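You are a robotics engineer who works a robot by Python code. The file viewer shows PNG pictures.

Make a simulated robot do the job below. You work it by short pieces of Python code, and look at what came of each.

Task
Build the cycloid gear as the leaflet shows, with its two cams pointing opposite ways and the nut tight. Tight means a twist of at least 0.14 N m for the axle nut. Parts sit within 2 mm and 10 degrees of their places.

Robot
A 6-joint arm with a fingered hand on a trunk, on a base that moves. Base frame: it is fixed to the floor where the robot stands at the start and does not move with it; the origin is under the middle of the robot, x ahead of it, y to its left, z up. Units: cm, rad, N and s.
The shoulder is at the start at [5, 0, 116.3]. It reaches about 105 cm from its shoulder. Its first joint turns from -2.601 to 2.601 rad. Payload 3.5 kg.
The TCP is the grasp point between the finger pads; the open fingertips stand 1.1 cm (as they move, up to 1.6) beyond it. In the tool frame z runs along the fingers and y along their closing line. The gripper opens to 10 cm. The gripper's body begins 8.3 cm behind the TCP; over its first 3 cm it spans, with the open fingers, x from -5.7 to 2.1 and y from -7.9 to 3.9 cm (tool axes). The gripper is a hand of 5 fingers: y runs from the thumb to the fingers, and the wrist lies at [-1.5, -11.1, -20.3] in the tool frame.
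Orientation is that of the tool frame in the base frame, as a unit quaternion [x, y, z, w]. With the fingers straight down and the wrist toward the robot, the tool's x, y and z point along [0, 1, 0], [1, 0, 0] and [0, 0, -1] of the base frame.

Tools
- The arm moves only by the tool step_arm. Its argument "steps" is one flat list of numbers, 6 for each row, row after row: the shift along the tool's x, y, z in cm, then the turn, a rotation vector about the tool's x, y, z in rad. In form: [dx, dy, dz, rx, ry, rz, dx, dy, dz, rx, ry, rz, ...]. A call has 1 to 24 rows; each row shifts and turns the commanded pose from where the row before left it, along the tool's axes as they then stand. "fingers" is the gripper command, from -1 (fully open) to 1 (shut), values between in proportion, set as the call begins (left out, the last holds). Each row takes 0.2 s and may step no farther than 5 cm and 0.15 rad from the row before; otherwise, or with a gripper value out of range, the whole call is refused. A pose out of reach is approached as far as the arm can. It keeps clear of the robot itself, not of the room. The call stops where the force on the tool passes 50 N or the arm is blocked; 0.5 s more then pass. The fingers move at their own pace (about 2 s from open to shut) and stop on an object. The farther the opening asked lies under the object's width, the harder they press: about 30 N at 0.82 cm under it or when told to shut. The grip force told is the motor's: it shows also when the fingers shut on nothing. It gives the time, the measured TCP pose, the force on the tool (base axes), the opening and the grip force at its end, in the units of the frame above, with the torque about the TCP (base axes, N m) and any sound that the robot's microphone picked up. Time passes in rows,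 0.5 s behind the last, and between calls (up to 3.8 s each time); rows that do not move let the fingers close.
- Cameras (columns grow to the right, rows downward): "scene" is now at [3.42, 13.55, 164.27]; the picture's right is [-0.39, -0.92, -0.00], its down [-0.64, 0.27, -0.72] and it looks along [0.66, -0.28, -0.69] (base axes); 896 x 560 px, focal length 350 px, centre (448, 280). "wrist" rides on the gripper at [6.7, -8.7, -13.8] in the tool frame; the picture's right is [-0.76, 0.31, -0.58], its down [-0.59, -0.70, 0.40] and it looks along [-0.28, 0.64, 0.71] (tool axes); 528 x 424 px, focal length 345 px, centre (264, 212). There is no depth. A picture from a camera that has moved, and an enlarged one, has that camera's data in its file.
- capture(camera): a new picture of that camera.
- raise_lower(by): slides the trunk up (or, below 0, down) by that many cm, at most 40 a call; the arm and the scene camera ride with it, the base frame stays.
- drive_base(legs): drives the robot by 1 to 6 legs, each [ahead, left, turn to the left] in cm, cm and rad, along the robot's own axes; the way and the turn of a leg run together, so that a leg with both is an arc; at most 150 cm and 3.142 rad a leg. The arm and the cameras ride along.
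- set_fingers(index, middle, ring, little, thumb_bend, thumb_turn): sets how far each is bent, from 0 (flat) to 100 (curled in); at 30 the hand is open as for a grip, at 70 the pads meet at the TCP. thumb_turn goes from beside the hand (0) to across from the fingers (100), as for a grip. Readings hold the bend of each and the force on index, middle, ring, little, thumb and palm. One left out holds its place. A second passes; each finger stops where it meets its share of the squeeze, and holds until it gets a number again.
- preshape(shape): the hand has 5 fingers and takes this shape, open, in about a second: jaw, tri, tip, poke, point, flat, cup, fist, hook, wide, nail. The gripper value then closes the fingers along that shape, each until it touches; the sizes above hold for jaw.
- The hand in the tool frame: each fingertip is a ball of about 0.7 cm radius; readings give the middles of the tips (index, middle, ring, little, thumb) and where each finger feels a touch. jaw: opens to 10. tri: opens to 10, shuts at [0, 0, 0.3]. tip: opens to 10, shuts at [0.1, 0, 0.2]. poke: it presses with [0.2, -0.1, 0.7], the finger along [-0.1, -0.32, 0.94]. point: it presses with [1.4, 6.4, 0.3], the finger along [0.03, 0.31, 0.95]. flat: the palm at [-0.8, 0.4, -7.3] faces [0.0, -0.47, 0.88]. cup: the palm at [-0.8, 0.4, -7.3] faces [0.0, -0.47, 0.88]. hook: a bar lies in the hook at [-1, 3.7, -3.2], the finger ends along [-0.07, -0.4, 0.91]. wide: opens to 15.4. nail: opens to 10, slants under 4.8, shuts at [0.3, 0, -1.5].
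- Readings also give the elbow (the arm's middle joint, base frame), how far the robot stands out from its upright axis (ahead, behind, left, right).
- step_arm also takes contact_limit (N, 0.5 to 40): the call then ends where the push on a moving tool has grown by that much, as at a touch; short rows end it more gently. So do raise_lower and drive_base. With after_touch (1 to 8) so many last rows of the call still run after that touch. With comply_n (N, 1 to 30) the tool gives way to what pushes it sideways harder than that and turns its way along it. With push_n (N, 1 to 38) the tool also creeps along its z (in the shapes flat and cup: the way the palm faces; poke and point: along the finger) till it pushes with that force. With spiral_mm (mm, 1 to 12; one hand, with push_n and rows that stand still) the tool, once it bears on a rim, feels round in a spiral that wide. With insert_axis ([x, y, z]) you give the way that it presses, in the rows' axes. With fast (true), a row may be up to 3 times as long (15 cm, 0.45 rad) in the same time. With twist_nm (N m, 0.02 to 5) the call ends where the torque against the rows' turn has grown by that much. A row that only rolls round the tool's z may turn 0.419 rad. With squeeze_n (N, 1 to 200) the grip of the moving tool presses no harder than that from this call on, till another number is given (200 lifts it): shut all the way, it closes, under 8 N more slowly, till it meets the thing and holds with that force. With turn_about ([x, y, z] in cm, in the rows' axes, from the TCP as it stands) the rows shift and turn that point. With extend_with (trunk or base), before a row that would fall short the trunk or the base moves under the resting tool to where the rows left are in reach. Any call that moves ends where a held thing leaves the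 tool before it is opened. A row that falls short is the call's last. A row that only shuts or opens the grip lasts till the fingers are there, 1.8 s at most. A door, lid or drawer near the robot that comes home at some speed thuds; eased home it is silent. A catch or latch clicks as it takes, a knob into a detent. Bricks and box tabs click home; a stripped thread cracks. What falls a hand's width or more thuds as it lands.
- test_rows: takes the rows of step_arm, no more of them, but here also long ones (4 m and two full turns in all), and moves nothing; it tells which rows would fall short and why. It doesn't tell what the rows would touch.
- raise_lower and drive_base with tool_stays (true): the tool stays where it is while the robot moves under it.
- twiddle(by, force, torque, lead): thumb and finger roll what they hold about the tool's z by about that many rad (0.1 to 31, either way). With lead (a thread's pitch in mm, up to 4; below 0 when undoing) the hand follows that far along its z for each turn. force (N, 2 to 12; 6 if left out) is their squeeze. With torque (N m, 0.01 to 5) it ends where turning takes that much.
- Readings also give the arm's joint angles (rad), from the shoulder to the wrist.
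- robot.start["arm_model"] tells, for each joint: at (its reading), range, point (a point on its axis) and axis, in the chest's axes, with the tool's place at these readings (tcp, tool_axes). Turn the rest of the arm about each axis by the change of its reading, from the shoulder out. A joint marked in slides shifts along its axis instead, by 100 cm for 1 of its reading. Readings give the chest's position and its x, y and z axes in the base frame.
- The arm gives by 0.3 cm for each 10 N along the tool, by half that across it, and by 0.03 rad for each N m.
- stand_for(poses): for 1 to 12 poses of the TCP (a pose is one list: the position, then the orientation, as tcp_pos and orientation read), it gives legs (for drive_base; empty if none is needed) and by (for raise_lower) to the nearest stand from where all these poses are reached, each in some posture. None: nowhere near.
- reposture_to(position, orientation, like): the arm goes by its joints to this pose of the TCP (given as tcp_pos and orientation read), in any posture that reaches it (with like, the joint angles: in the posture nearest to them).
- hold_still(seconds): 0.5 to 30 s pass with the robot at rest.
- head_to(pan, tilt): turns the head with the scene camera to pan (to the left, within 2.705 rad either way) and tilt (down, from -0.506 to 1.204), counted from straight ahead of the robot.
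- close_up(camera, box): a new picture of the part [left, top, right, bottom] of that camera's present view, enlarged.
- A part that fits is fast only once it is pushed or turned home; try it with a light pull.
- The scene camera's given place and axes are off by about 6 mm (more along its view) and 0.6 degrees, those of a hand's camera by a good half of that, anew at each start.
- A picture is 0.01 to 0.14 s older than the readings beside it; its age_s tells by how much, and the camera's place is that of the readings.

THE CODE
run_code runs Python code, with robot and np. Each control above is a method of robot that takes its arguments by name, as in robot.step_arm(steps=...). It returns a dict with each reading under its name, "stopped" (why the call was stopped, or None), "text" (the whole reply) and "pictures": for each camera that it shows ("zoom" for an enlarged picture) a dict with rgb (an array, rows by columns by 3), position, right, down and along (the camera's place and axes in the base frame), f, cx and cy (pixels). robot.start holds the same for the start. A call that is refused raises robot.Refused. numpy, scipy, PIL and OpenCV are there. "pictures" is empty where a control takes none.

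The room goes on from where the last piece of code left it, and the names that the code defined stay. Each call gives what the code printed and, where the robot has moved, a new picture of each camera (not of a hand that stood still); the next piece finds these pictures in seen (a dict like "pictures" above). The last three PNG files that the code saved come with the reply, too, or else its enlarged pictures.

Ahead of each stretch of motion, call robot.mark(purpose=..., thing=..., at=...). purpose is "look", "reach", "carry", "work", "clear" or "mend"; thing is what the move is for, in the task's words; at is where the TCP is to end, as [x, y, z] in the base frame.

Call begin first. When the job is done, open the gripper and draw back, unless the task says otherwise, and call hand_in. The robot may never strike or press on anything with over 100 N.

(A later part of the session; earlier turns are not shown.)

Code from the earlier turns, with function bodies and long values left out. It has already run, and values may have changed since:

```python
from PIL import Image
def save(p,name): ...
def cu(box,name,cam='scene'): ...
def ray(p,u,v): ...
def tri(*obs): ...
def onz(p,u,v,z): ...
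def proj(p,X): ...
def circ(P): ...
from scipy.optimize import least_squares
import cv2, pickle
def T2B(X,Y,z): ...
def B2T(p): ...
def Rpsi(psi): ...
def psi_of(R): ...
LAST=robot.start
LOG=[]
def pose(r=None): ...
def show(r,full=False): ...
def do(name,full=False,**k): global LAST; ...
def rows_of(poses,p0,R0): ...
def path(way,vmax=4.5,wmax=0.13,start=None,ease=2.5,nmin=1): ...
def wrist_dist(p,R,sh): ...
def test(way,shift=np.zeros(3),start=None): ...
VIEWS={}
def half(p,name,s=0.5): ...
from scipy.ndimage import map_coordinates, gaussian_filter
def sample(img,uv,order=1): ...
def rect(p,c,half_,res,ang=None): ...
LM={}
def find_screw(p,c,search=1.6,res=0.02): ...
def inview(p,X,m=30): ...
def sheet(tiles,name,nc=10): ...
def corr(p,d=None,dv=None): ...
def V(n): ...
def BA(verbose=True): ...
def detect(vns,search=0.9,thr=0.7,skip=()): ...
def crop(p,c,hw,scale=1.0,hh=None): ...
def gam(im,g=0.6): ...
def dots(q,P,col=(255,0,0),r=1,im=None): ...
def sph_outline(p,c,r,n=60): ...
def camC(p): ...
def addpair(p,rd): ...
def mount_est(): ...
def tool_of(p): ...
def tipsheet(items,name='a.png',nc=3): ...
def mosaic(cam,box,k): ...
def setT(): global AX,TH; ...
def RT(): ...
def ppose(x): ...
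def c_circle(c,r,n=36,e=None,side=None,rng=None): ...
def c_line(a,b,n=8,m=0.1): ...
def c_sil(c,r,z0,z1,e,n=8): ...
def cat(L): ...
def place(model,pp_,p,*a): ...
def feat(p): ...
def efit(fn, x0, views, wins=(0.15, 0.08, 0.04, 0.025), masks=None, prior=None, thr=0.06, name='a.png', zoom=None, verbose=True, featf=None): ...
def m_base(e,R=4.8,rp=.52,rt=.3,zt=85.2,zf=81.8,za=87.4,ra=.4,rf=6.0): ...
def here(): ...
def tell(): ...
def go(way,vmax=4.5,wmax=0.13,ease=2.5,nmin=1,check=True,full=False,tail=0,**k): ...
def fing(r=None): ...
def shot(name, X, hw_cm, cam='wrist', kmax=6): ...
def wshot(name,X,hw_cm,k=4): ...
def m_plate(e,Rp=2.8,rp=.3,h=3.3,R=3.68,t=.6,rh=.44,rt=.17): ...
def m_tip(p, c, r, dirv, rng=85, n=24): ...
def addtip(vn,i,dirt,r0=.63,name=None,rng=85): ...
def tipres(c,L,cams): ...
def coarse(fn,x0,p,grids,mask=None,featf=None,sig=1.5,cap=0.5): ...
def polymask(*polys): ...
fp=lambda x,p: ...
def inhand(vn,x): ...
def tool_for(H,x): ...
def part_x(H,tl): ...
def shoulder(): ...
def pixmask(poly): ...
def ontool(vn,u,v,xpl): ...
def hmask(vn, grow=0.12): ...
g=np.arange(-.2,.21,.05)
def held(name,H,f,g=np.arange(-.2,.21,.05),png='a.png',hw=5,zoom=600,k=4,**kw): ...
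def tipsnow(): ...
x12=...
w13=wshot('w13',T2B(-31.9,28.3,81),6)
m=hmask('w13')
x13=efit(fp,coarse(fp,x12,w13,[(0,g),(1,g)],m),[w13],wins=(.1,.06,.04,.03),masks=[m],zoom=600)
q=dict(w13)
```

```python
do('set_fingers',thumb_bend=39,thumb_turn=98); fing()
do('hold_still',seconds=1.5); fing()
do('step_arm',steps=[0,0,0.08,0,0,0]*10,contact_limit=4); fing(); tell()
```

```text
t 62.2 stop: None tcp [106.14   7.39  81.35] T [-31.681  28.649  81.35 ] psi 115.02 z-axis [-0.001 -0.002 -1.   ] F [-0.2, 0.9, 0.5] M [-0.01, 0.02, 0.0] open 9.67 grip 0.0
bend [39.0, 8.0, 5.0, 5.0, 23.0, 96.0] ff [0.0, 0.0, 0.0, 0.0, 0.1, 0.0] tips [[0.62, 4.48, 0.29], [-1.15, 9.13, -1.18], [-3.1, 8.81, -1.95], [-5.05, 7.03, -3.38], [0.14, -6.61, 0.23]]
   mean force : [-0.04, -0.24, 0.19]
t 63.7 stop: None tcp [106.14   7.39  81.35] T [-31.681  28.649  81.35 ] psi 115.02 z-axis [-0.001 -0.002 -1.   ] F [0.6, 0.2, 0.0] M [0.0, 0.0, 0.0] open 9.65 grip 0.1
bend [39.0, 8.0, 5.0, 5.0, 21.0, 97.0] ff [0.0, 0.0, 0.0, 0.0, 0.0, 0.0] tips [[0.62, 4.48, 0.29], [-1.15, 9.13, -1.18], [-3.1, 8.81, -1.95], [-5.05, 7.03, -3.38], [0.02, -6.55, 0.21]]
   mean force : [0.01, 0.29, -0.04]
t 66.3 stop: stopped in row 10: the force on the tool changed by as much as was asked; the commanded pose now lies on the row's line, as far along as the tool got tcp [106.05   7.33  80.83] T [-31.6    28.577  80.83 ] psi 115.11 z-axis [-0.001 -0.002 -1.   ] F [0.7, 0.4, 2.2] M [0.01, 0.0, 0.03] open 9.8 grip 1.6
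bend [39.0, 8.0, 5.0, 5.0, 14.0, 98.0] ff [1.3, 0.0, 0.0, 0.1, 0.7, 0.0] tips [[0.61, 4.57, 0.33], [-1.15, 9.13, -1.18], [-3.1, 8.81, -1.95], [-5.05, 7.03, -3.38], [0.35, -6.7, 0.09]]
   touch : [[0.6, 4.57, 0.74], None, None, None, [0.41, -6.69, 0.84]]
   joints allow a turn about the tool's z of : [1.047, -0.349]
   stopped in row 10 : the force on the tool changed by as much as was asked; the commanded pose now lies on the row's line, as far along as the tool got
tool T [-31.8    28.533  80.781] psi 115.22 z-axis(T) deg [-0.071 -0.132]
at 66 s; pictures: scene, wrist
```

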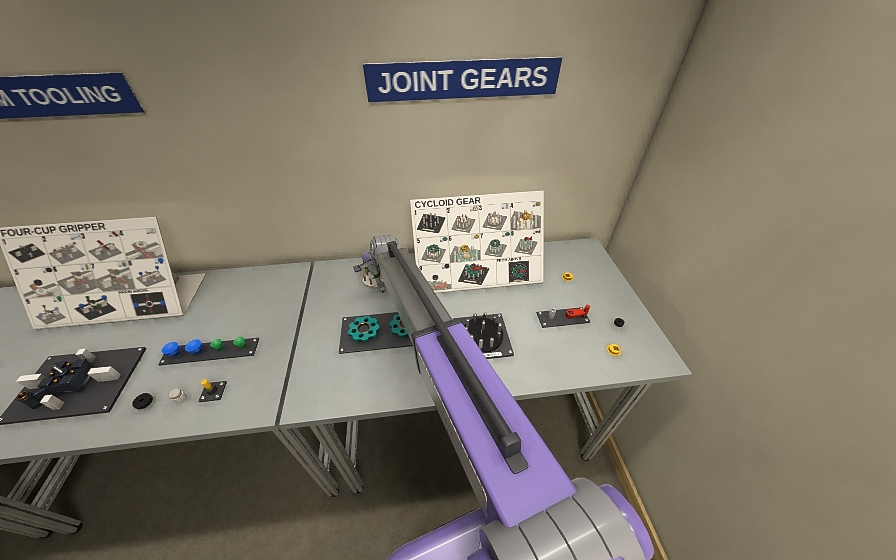

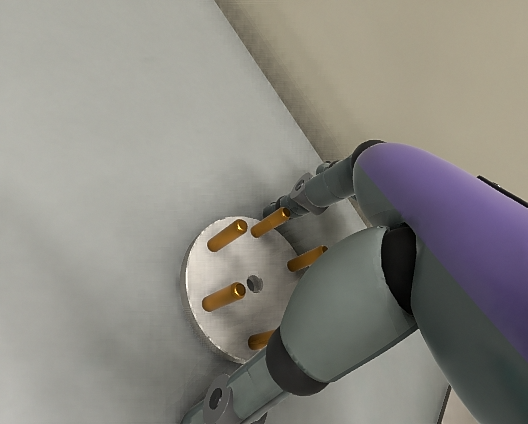

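```python
p0,R0=here()
Rg=Rpsi(162+x13[3]); pg=T2B(x13[0],x13[1]+.03,81.3)-Rg@np.array([0.03,-0.13,0])
r=go([(p0+[0,0,2.5],R0),(np.r_[pg[:2],85.1],Rg)],vmax=1.5,ease=2,squeeze_n=10)
do('preshape',shape='tip'); fing()
r=go([(pg,Rg)],vmax=1.2,ease=2,fingers=-0.76); fing()
```

```text
t 67.3 stop: stopped in row 3: the held thing left the tool; the commanded pose is now the measured one tcp [106.19   7.4   81.49] T [-31.703  28.695  81.49 ] psi 115.02 z-axis [-0.001 -0.002 -1.   ] F [-0.5, 0.0, 0.5] M [0.03, 0.02, 0.0] open 9.76 grip 0.1
t 68.2 stop: None tcp [106.15   7.41  81.54] T [-31.703  28.654  81.54 ] psi 115.02 z-axis [-0.001 -0.002 -1.   ] F [0.0, -0.1, 2.1] M [0.0, 0.08, -0.03] open 9.96 grip 0.0
bend [30.0, 86.0, 89.0, 90.0, 16.0, 98.0] ff [0.1, 2.8, 4.4, 0.0, 2.8, 0.1] tips [[0.04, 5.54, -0.02], [-0.86, -0.74, -2.45], [-2.52, -1.39, -3.27], [-3.57, -1.26, -3.97], [0.19, -6.22, 0.2]]
   touch : [None, [-1.51, -0.37, -2.62], [-2.27, -0.8, -3.39], None, [0.19, -5.26, -2.14]]
t 69.2 stop: None tcp [106.18   7.55  81.47] T [-31.846  28.647  81.47 ] psi 119.42 z-axis [-0.002  0.001 -1.   ] F [0.5, -0.9, 2.8] M [0.05, 0.16, 0.01] open 7.13 grip 0.1
bend [43.0, 92.0, 95.0, 98.0, 34.0, 97.0] ff [0.0, 5.7, 6.3, 0.0, 6.0, 0.1] tips [[0.07, 4.16, 0.33], [-0.91, -1.2, -3.43], [-2.38, -1.69, -4.39], [-3.26, -1.69, -5.27], [0.34, -5.16, 0.42]]
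   touch : [None, [-1.38, -0.38, -3.35], [-1.99, -0.26, -3.9], None, [0.3, -4.82, -2.07]]
   joints allow a turn about the tool's z of : [1.047, -0.349]
at 69 s; pictures: scene, wrist
```

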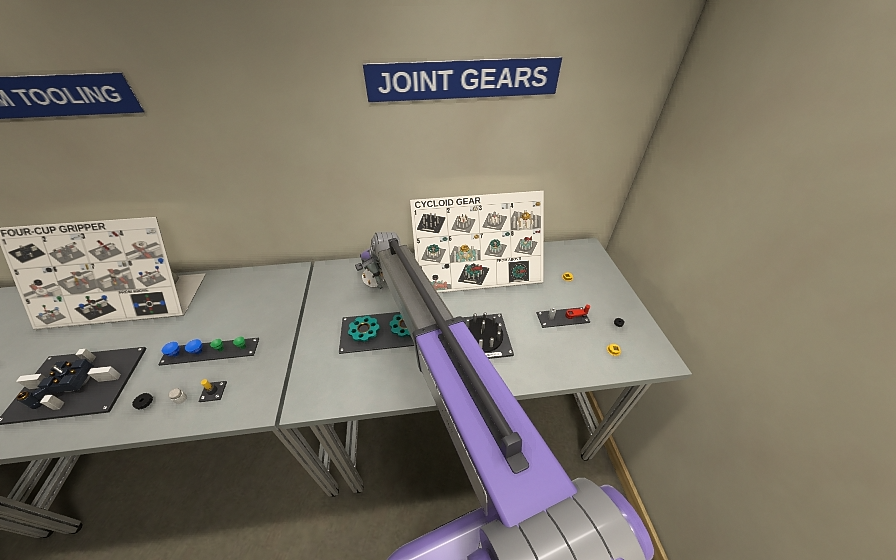

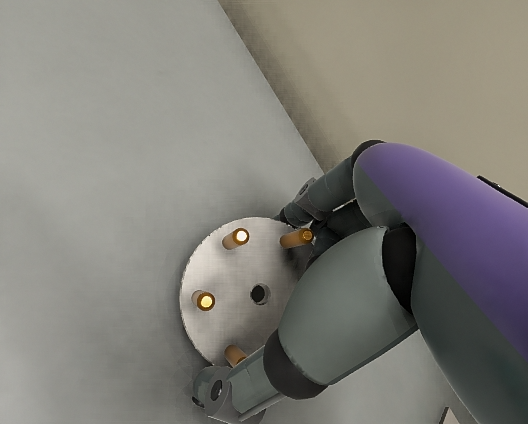

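```python
tell(); w14=wshot('w14',T2B(-31.9,28.3,81),5); m=hmask('w14')
x14=efit(fp,coarse(fp,x13,w14,[(0,g),(1,g)],m),[w14],wins=(.1,.06,.04,.03),masks=[m],zoom=600); print(inhand('w14',x14)[0])
```

```text
tool T [-31.904  28.569  81.305] psi 119.31 z-axis(T) deg [-0.245 -0.037]
  pts 226 matched 72 inliers 58 rms mm 0.121
  x [-31.838  28.428  80.083 -42.896] 
  sd [0.007 0.017 0.024 0.197]
[ 0.006 -0.157  1.221]
at 70 s; pictures: a.png
```

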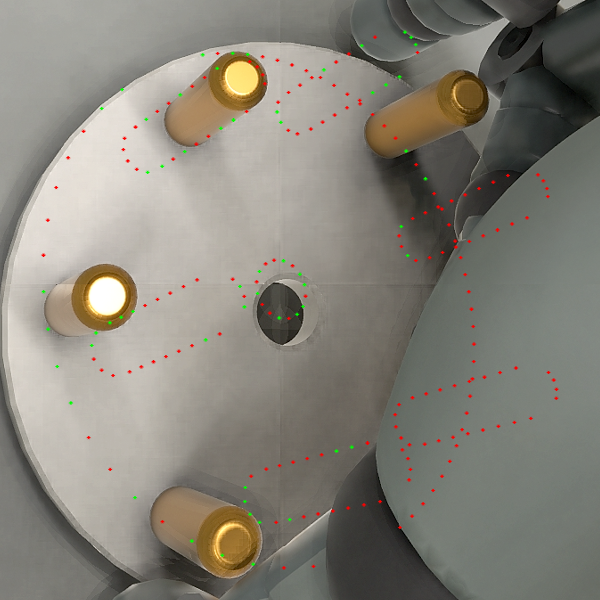

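```python
def go(way,vmax=4.5,wmax=0.13,ease=2.5,nmin=1,check=True,full=False,tail=0,allow=False,**k):
    rows,ps_=path(way,vmax,wmax,here(),ease,nmin); rows+=[0.]*6*tail
    assert len(rows)<=24*6,len(rows)//6
    if check:
        t=robot.test_rows(steps=rows)['text']
        if not t.startswith('every row'): print(t); raise RuntimeError('unreachable')
    r=do('step_arm',full=full,steps=rows,**k)
    if r['stopped'] and not allow: fing(); raise RuntimeError('stopped')
    return r
def fitpts(p,obj,pix,x0):
    def f(x):
        o,R=ppose(x); return (proj(p,o+np.array(obj)@R.T)-pix).ravel()
    s=least_squares(f,x0); print('pts fit rms',np.sqrt(np.mean(s.fun**2))); return s.x
q=dict(w14); q['rgb']=gam(w14['rgb']); save(q,'b.png')
shot('s3',T2B(-32,28,82),6,'scene'); save(VIEWS['s3'],'c.png')
```

```text
at 70 s; pictures: b.png, c.png
```

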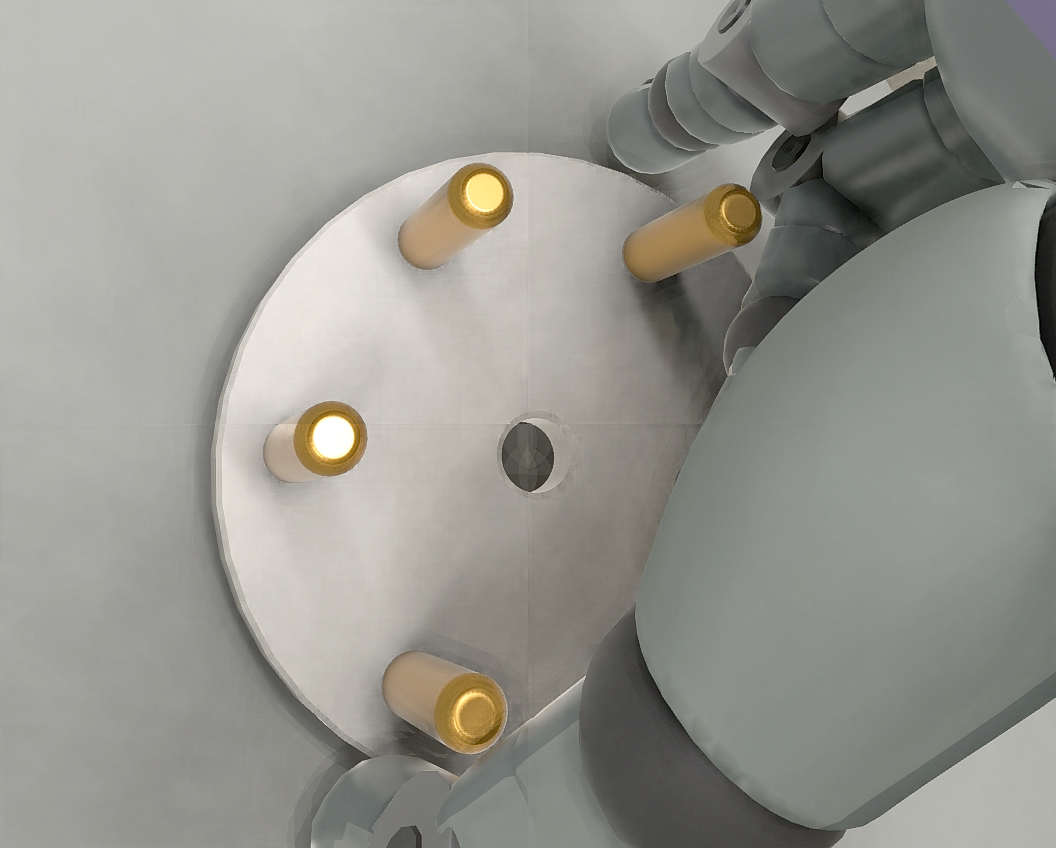

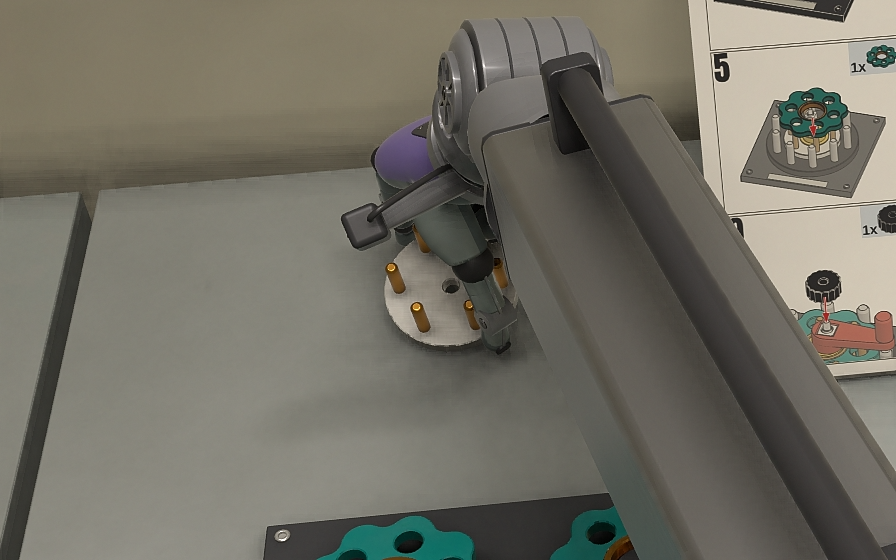

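```python
pin=lambda k,z:[2.845*np.cos(k*np.pi/3),2.845*np.sin(k*np.pi/3),z]
x14=fitpts(w14,[pin(2,3.39),pin(3,3.39),pin(4,3.39),pin(5,3.39),[0,0,.68],pin(2,.68),pin(3,.68),pin(4,.68),pin(5,.68)],np.array([(739,210),(485,190),(333,437),(475,716),(536,455),(648,252),(426,240),(294,453),(413,683)]),[-32,28,81,-20,15,-5])
x14=efit(fp,x14,[w14],wins=(.1,.06,.04,.03),masks=[m],zoom=600); Hh=inhand('w14',x14); print(Hh[0],Hh[1][:,2])
for k in range(6): print(k,'top',Hh[0]+Hh[1]@pin(k,3.39),'base',Hh[0]+Hh[1]@pin(k,.68))
a=np.linspace(0,2*np.pi,72); rimb=Hh[0]+(3.684*np.c_[np.cos(a),np.sin(a),0*a])@Hh[1].T; print('lowest',rimb[rimb[:,2].argmax()],'highest',rimb[rimb[:,2].argmin()])
print(tipsnow())
```

```text
pts fit rms 1.0345834165584342
  pts 226 matched 139 inliers 127 rms mm 0.090
  x [-31.692  27.701  81.294  -2.809  20.543   0.094] 
  sd [0.006 0.013 0.019 0.121 0.175 0.214]
[ 0.239 -0.86   0.01 ] [ 0.174 -0.305 -0.936]
0 top [-1.585 -3.4   -3.122] base [-2.057 -2.572 -0.585]
1 top [-1.608 -0.696 -4.008] base [-2.08   0.131 -1.471]
2 top [ 0.806  0.808 -4.049] base [ 0.334  1.635 -1.512]
3 top [ 3.244 -0.391 -3.205] base [ 2.772  0.436 -0.668]
4 top [ 3.267 -3.095 -2.319] base [ 2.795 -2.267  0.218]
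5 top [ 0.853 -4.599 -2.277] base [ 0.381 -3.771  0.26 ]
lowest [ 1.868 -3.901  1.305] highest [-1.531  2.1   -1.284]
[[ 0.171  5.192  0.013]
 [-0.775 -1.046 -3.1  ]
 [-2.366 -1.667 -4.008]
 [-3.212 -1.577 -4.911]
 [-0.046 -5.095  0.297]]
at 70 s; pictures: scene, wrist, a.png
```

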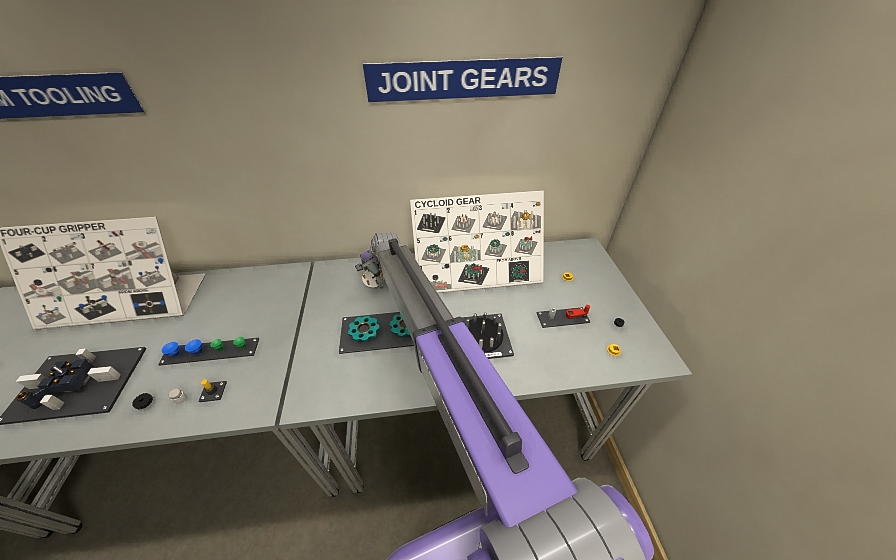

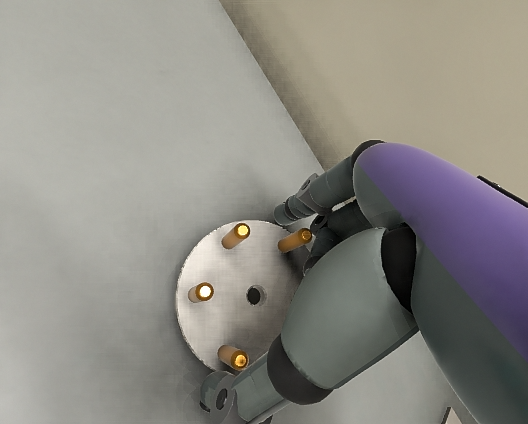

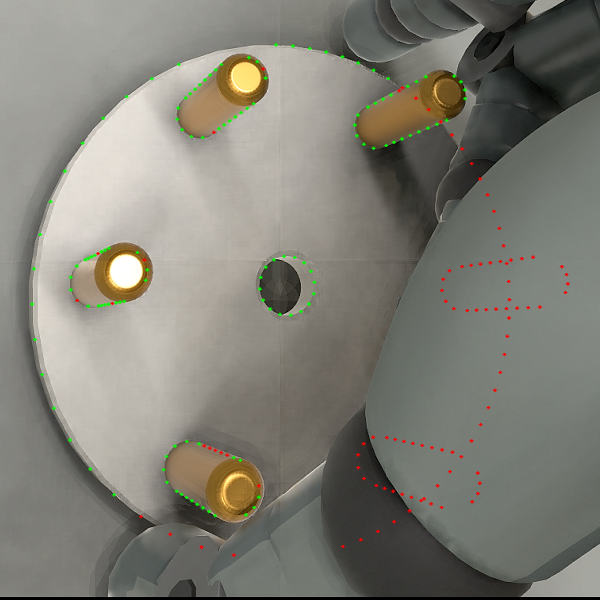

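```python
do('set_fingers',middle=84,ring=100,little=100); fing()
```

```text
t 71.0 stop: None tcp [106.18   7.73  81.24] T [-32.02   28.602  81.24 ] psi 119.26 z-axis [ 0.004  0.002 -1.   ] F [-0.2, -0.5, 0.4] M [0.03, -0.01, -0.03] open 8.72 grip 0.0
bend [34.0, 85.0, 96.0, 100.0, 35.0, 99.0] ff [0.0, 0.0, 0.0, 0.1, 0.0, 0.1] tips [[0.12, 5.05, 0.04], [-0.92, -0.65, -2.33], [-2.45, -1.74, -4.36], [-3.18, -1.91, -5.49], [-0.18, -5.17, 0.22]]
   mean force : [-0.04, -0.22, 0.45]
at 71 s; pictures: scene, wrist
```

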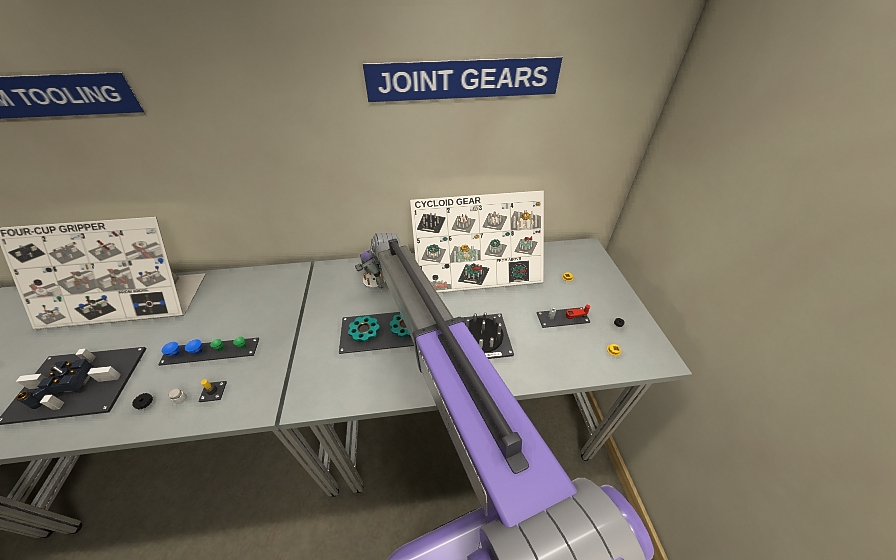

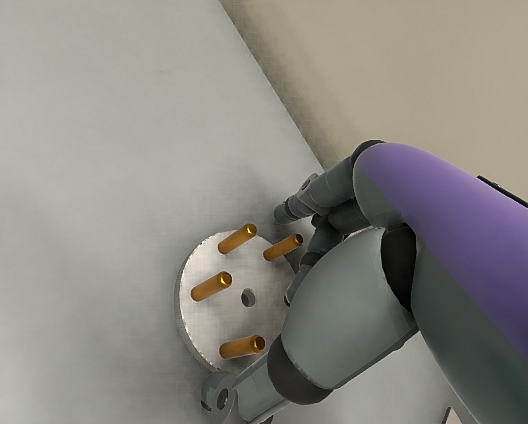

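```python
tell(); w15=wshot('w15',T2B(-31.7,27.8,81),5); m=hmask('w15')
x15=efit(fp,coarse(fp,[-31.7,27.9,80.0,-3],w15,[(0,np.arange(-.5,.51,.07)),(1,np.arange(-.5,.51,.07)),(3,np.arange(-8,8.1,2))],m),[w15],wins=(.1,.06,.04,.03),masks=[m],zoom=600); Hh=inhand('w15',x15); print(Hh[0])
for k in range(6): print(k,'top',Hh[0]+Hh[1]@pin(k,3.39))
```

```text
tool T [-31.907  28.561  81.286] psi 119.29 z-axis(T) deg [-0.254  0.023]
  pts 226 matched 151 inliers 139 rms mm 0.099
  x [-31.625  27.861  80.031  -3.605] 
  sd [0.003 0.012 0.017 0.107]
[ 0.092 -0.751  1.253]
0 top [-2.285 -2.287 -2.15 ]
1 top [-2.428  0.554 -2.143]
2 top [-0.039  2.099 -2.131]
3 top [ 2.493  0.803 -2.125]
4 top [ 2.637 -2.039 -2.131]
5 top [ 0.248 -3.584 -2.144]
at 71 s; pictures: a.png
```

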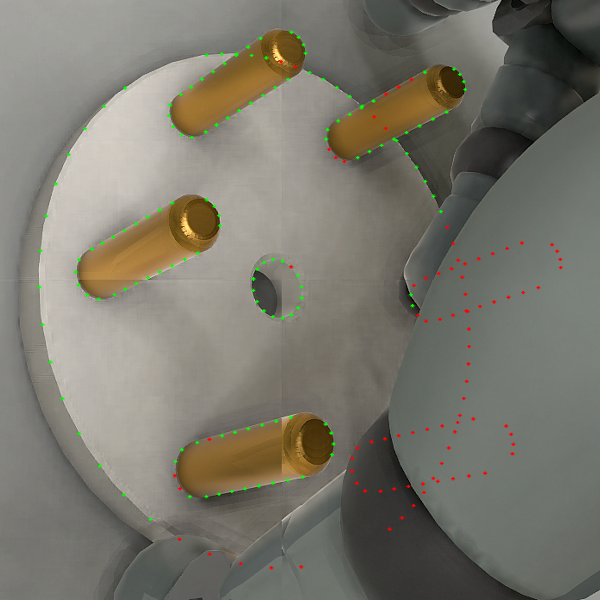

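```python
r=do('preshape',shape='tip'); fing()
r=do('step_arm',steps=[0.04,-0.3,0,0,0,0, 0.03,-0.3,0.1,0,0,0]+[0,0,0.1,0,0,0]*8,contact_limit=3,fingers=-0.85); fing(); tell()
```

```text
t 71.9 stop: None tcp [106.18   7.72  81.25] T [-32.01   28.604  81.25 ] psi 119.26 z-axis [ 0.004  0.002 -1.   ] F [-0.5, -0.2, 0.3] M [-0.04, 0.01, 0.01] open 9.79 grip 0.0
bend [30.0, 91.0, 94.0, 96.0, 32.0, 98.0] ff [0.0, 0.0, 0.0, 0.0, 0.1, 0.0] tips [[0.15, 5.59, -0.09], [-0.92, -1.1, -3.14], [-2.36, -1.81, -4.16], [-3.27, -1.56, -5.06], [0.0, -5.72, 0.24]]
t 73.7 stop: stopped in row 6: the force on the tool changed by as much as was asked; the commanded pose now lies on the row's line, as far along as the tool got tcp [105.43   7.56  81.12] T [-31.665  27.919  81.12 ] psi 119.26 z-axis [ 0.001  0.002 -1.   ] F [1.0, 0.5, 1.8] M [-0.05, 0.06, 0.0] open 9.36 grip 0.0
bend [33.0, 91.0, 94.0, 96.0, 32.0, 98.0] ff [0.2, 0.0, 0.0, 0.0, 1.4, 0.1] tips [[0.01, 5.18, -0.04], [-0.89, -1.16, -3.16], [-2.36, -1.81, -4.16], [-3.29, -1.6, -4.87], [0.04, -5.44, 0.27]]
   touch : [None, None, None, None, [0.4, -5.98, 1.08]]
   joints allow a turn about the tool's z of : [1.047, -0.349]
   stopped in row 6 : the force on the tool changed by as much as was asked; the commanded pose now lies on the row's line, as far along as the tool got
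tool T [-31.821  27.971  81.01 ] psi 119.36 z-axis(T) deg [-0.191 -0.122]
at 74 s; pictures: scene, wrist
```

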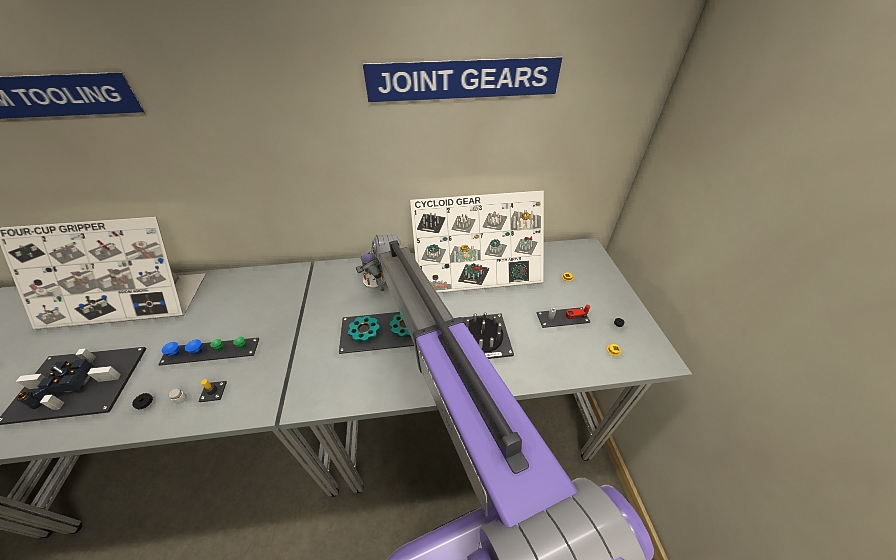

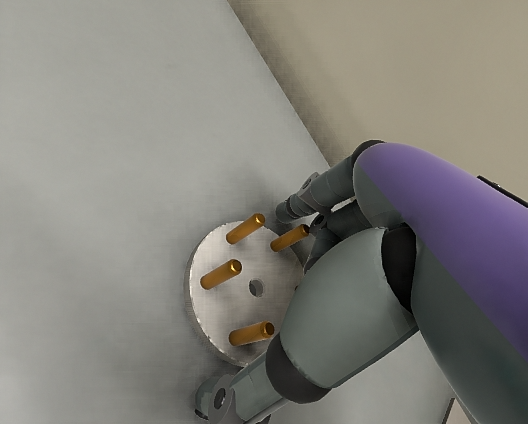

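```python
tell(); w16=wshot('w16',T2B(-31.7,27.8,81),5); m=hmask('w16')
x16=efit(fp,coarse(fp,x15,w16,[(0,g),(1,g)],m),[w16],wins=(.1,.06,.04,.03),masks=[m],zoom=600); Hh=inhand('w16',x16); print(Hh[0]); print(tipsnow())
```

```text
tool T [-31.821  27.971  81.01 ] psi 119.36 z-axis(T) deg [-0.191 -0.122]
  pts 226 matched 143 inliers 128 rms mm 0.102
  x [-31.763  27.854  79.991  -3.474] 
  sd [0.004 0.012 0.017 0.117]
[ 0.003 -0.129  1.019]
[[-0.12   5.22  -0.192]
 [-1.01  -1.218 -3.294]
 [-2.433 -1.694 -4.199]
 [-3.376 -1.631 -5.003]
 [-0.106 -5.525  0.211]]
at 74 s; pictures: scene, wrist, a.png
```

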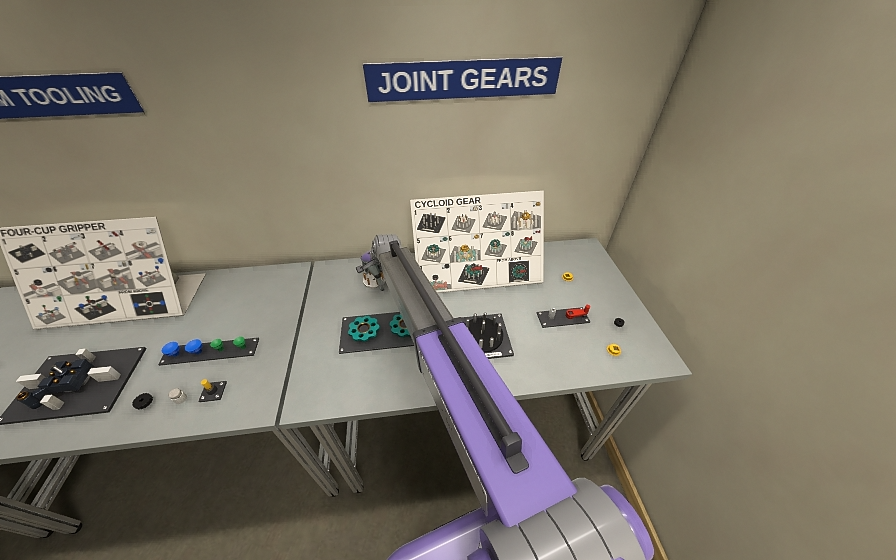

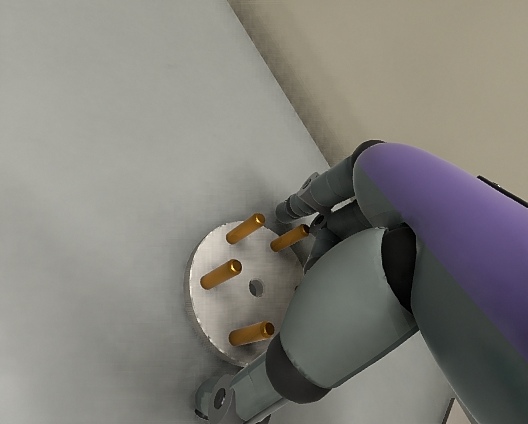

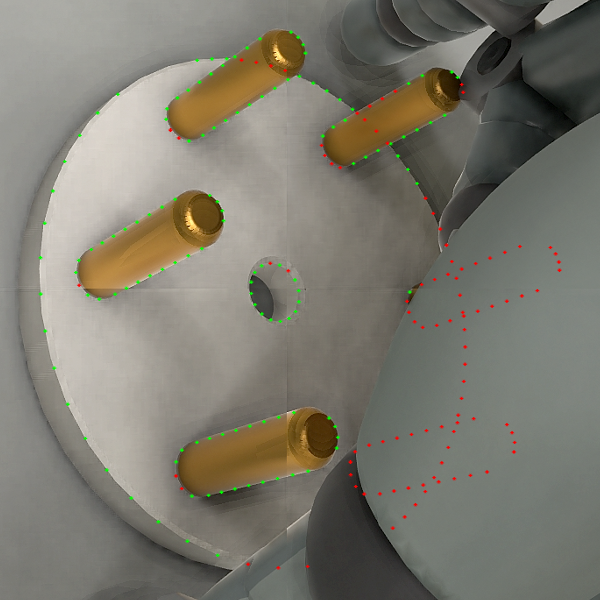

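```python
r=do('step_arm',steps=[0]*6*4,fingers=1,squeeze_n=4,push_n=2); fing()
r=do('step_arm',steps=[0]*6*7,push_n=9); fing(); tell()
w17=wshot('w17',T2B(-31.7,27.8,81),5); m=hmask('w17')
x17=efit(fp,coarse(fp,x16,w17,[(0,np.arange(-.5,.51,.07)),(1,np.arange(-.5,.51,.07))],m),[w17],wins=(.1,.06,.04,.03),masks=[m],zoom=600); Hh=inhand('w17',x17); print(Hh[0])
q=dict(w17); q['rgb']=gam(w17['rgb']); save(q,'b.png')
```

```text
t 76.4 stop: None tcp [105.55   7.45  81.17] T [-31.589  28.063  81.17 ] psi 119.26 z-axis [ 0.001  0.002 -1.   ] F [-0.8, -0.3, 2.3] M [-0.04, 0.08, -0.03] open 7.09 grip 3.8
bend [42.0, 97.0, 99.0, 100.0, 41.0, 100.0] ff [3.6, 0.0, 0.0, 0.0, 4.7, 0.0] tips [[0.09, 4.14, 0.28], [-0.73, -1.51, -4.24], [-2.33, -1.86, -4.93], [-3.16, -1.76, -5.83], [-0.06, -4.32, 0.24]]
   mean force : [-0.07, 0.37, 2.22]
   touch : [[-0.02, 3.63, 0.4], None, None, None, [0.2, -3.97, 0.67]]
   joints allow a turn about the tool's z of : [1.047, -0.349]
t 78.0 stop: None tcp [105.53   7.49  81.12] T [-31.622  28.034  81.12 ] psi 119.26 z-axis [-0.003 -0.    -1.   ] F [1.3, 0.3, 9.3] M [-0.02, 0.31, 0.01] open 7.07 grip 3.5
bend [42.0, 98.0, 99.0, 100.0, 41.0, 100.0] ff [3.7, 0.0, 0.0, 0.0, 10.5, 0.1] tips [[0.0, 4.21, 0.32], [-0.83, -1.55, -4.33], [-2.35, -1.89, -4.97], [-3.16, -1.76, -5.83], [-0.06, -4.32, 0.24]]
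   mean force : [0.13, 0.01, 7.38]
   touch : [[-0.11, 3.59, 0.37], None, None, None, [0.27, -4.29, 0.87]]
   joints allow a turn about the tool's z of : [1.047, -0.349]
tool T [-31.877  27.91   81.104] psi 119.41 z-axis(T) deg [-0.023 -0.284]
  pts 226 matched 141 inliers 130 rms mm 0.102
  x [-31.842  27.854  80.031  -3.865] 
  sd [0.004 0.013 0.017 0.123]
[-0.005 -0.061  1.074]
at 78 s; pictures: scene, wrist, a.png, b.png
```

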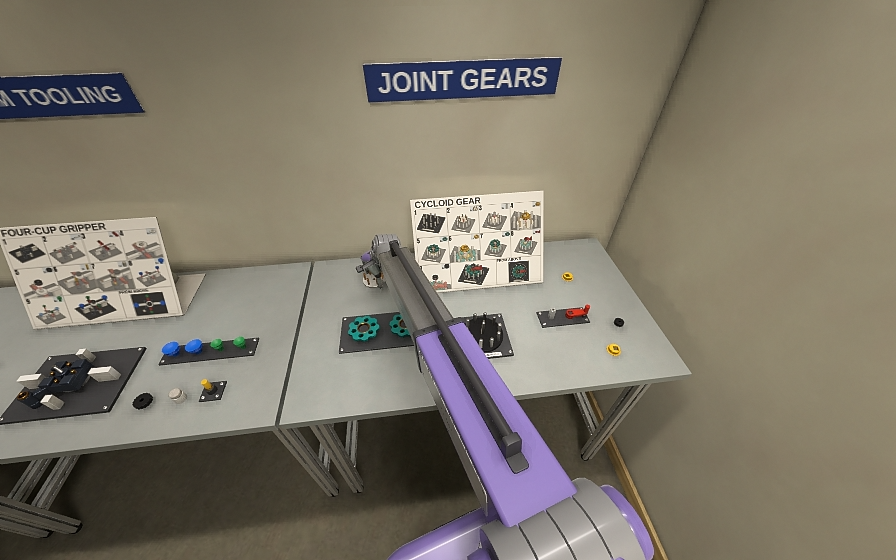

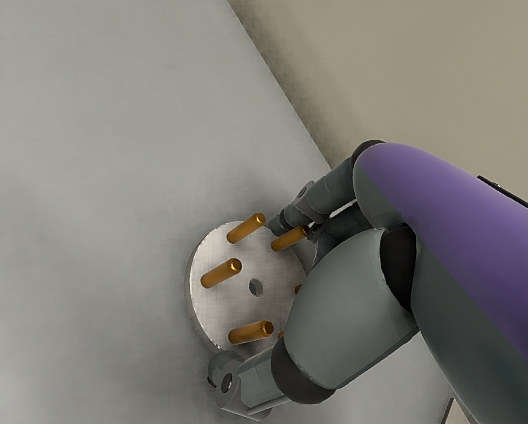

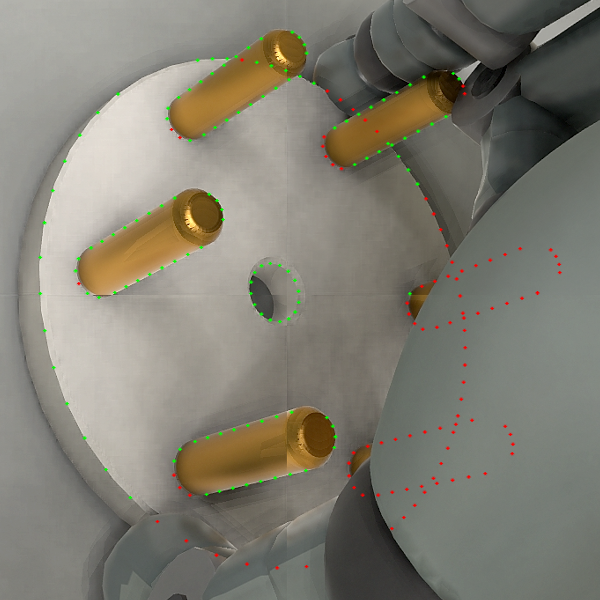

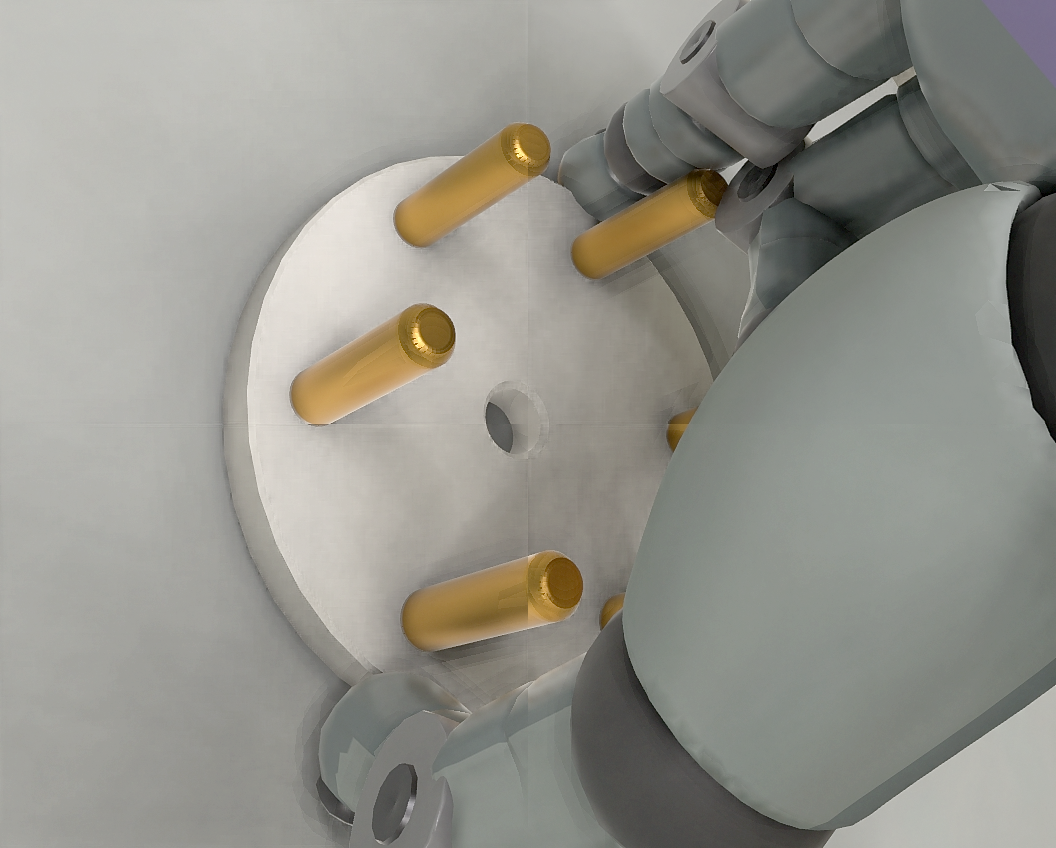

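```python
s1=V('s1')
im,P=rect(s1,T2B(-38,22,80.0),14,0.03); 
for X in range(-50,-24,2):
    u=int((X+38+14)/.03); cv2.line(im,(u,0),(u,12),(255,0,0),1); cv2.putText(im,str(X),(u-14,26),0,.4,(255,0,0))
for Y in range(10,36,2):
    v=int((14-(Y-22))/.03); cv2.line(im,(0,v),(12,v),(255,0,0),1); cv2.putText(im,str(Y),(14,v+4),0,.4,(255,0,0))
Image.fromarray(im).save('a.png')
G=s1['rgb'].astype(np.float32).mean(2)
for Y in (0,10,16,22,28,34):
    Xs=np.arange(-50,-41,.01); I=sample(G,proj(s1,np.array([T2B(X,Y,80.0) for X in Xs]))); d=np.gradient(gaussian_filter(I,5)); print(Y,Xs[d.argmin()].round(2),Xs[d.argmax()].round(2))
print({k:B2T(v) for k,v in LM.items() if k[0]=='d'})
VIEWS['w18']=mosaic('wrist',[0,0,528,424],2); save(VIEWS['w18'],'b.png')
```

```text
0 -41.13 -45.57
10 -41.12 -49.72
16 -45.45 -46.79
22 -44.32 -42.44
28 -48.76 -49.55
34 -41.21 -43.8
{'dBL': array([-40.084,  11.561,  80.704]), 'dBR': array([-15.889,  11.574,  80.704]), 'dFR': array([-15.895,   0.363,  80.704]), 'dFL': array([-40.077,   0.355,  80.704])}
at 78 s; pictures: a.png, b.png
```

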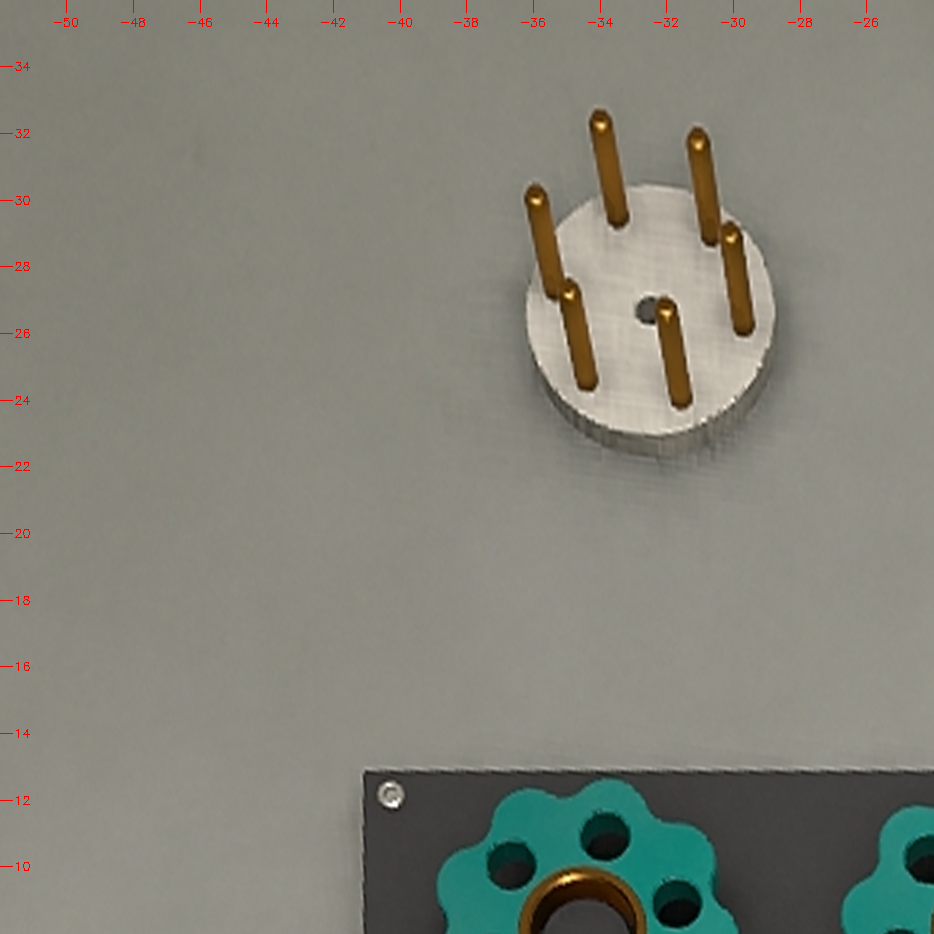

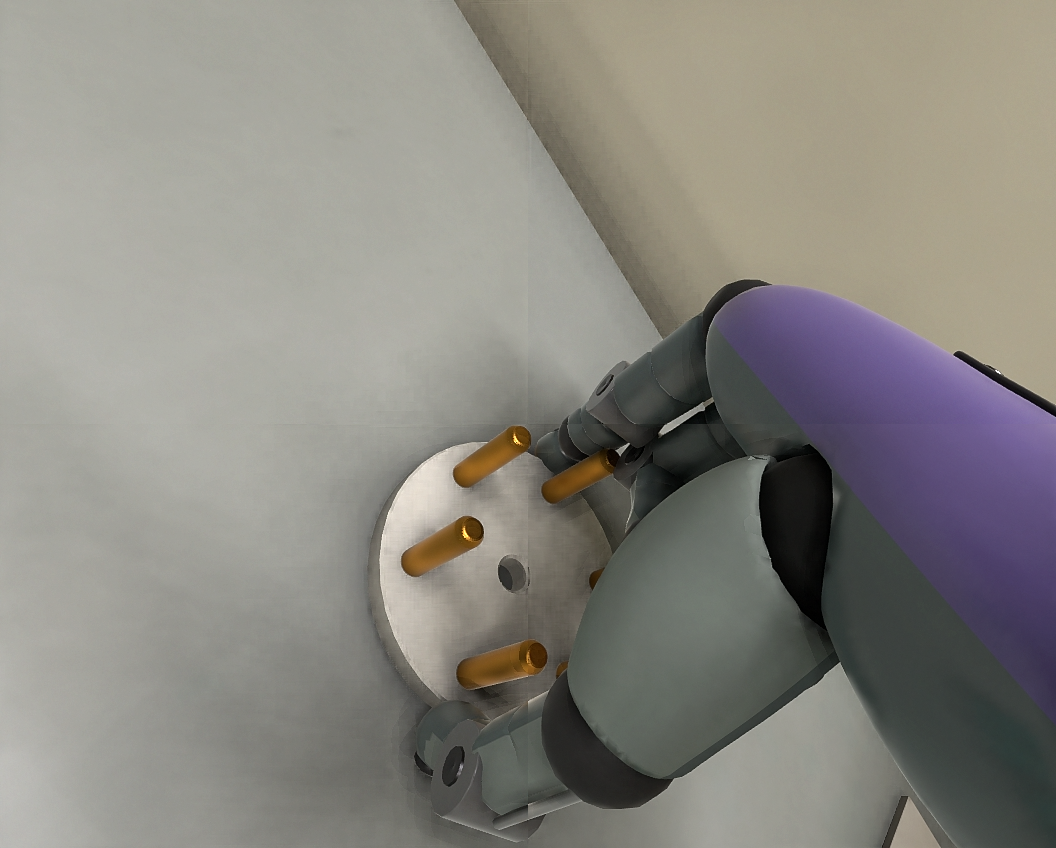

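```python
s4=shot('s4',T2B(-52,18,80),16,'scene')
im,P=rect(s4,T2B(-50,18,80.0),14,0.03); 
for X in range(-62,-36,2):
    u=int((X+50+14)/.03); cv2.line(im,(u,0),(u,12),(255,0,0),1); cv2.putText(im,str(X),(u-14,26),0,.4,(255,0,0))
for Y in range(6,32,2):
    v=int((14-(Y-18))/.03); cv2.line(im,(0,v),(12,v),(255,0,0),1); cv2.putText(im,str(Y),(14,v+4),0,.4,(255,0,0))
Image.fromarray(im).save('a.png')
for p in (s4,s1):
  G=p['rgb'].astype(np.float32).mean(2)
  for Y in (8,14,20,26,32):
    Xs=np.arange(-57,-49,.01); I=sample(G,proj(p,np.array([T2B(X,Y,80.0) for X in Xs]))); d=np.gradient(gaussian_filter(I,5)); print(Y,Xs[d.argmin()].round(2),Xs[d.argmax()].round(2))
save(s4,'b.png')
```

```text
8 -54.43 -53.36
14 -54.43 -53.37
20 -54.45 -53.36
26 -54.44 -53.37
32 -54.49 -53.38
8 -54.49 -53.38
14 -54.45 -53.38
20 -54.46 -53.37
26 -54.49 -53.41
32 -54.46 -53.41
at 78 s; pictures: a.png, b.png
```

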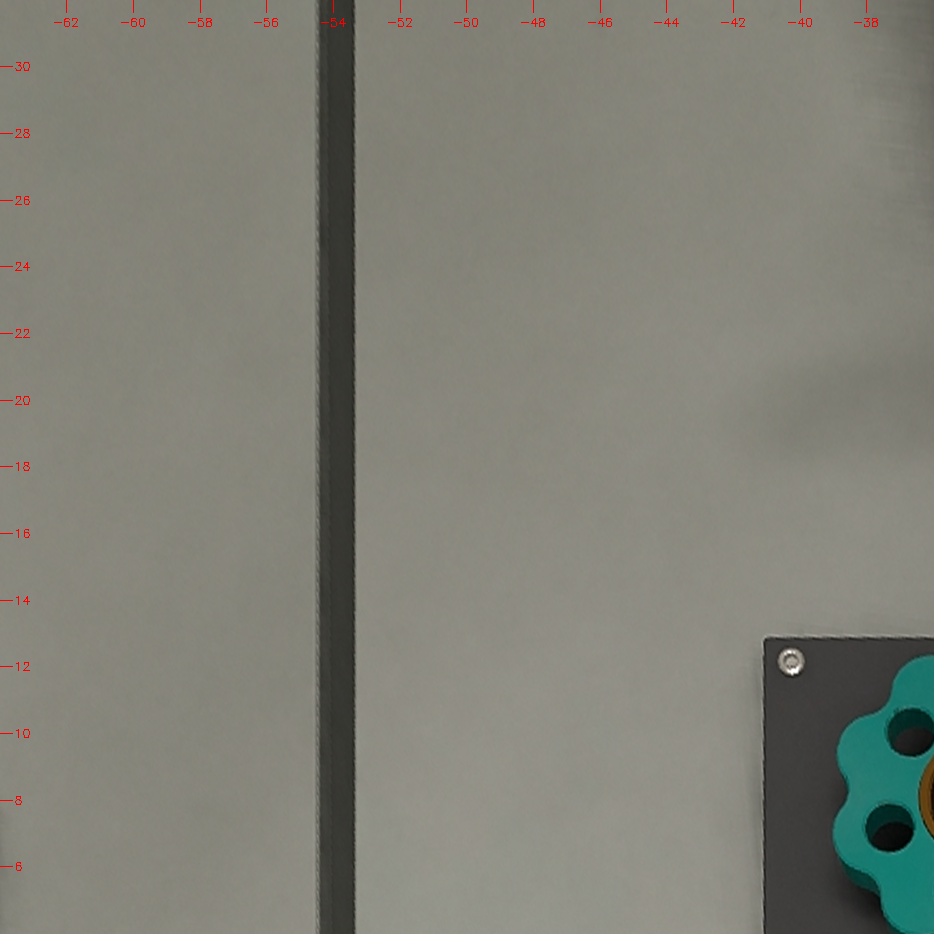

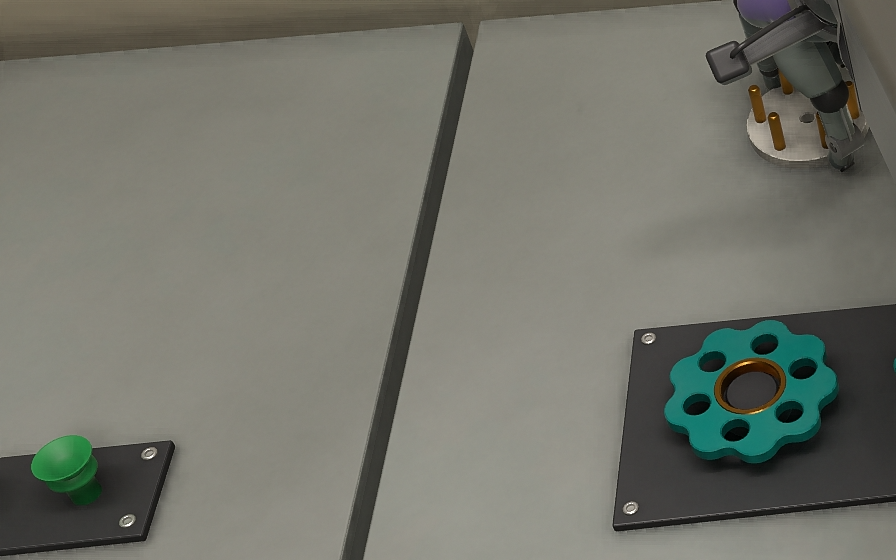

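```python
print('other rack corner',B2T(onz(s4,173,441,80.6)),'green cup',B2T(onz(s4,97,462,83.5)))
Re=Rpsi(150); p0,R0=here()
pe=T2B(-57.1,13.5,p0[2]); print('wrist dist',wrist_dist(pe,Re,shoulder()))
robot.mark(purpose='mend',thing='output plate with six pins',at=list(pe))
r=go([(T2B(-45,21.5,p0[2]),Rpsi(134)),(pe,Re)],vmax=1.6,ease=3,push_n=2.5,squeeze_n=6); fing()
```

```text
other rack corner [-64.381   7.811  80.6  ] green cup [-66.204   4.596  83.5  ]
wrist dist 78.14706486674858
t 82.8 stop: None tcp [98.08 35.6  81.14] T [-56.917  13.687  81.14 ] psi 149.80 z-axis [ 0.008 -0.008 -1.   ] F [0.4, -0.8, 2.1] M [-0.1, 0.05, 0.01] open 6.97 grip 6.1
bend [43.0, 100.0, 100.0, 100.0, 41.0, 100.0] ff [5.3, 0.1, 0.0, 0.0, 6.6, 0.0] tips [[0.0, 4.08, 0.35], [-0.81, -1.57, -4.82], [-2.33, -1.94, -5.47], [-3.18, -1.71, -6.36], [-0.09, -4.32, 0.27]]
   touch : [[-0.12, 3.54, 0.44], None, None, None, [0.02, -3.9, 0.45]]
   joints allow a turn about the tool's z of : [1.396, -0.349]
at 83 s; pictures: scene, wrist
```

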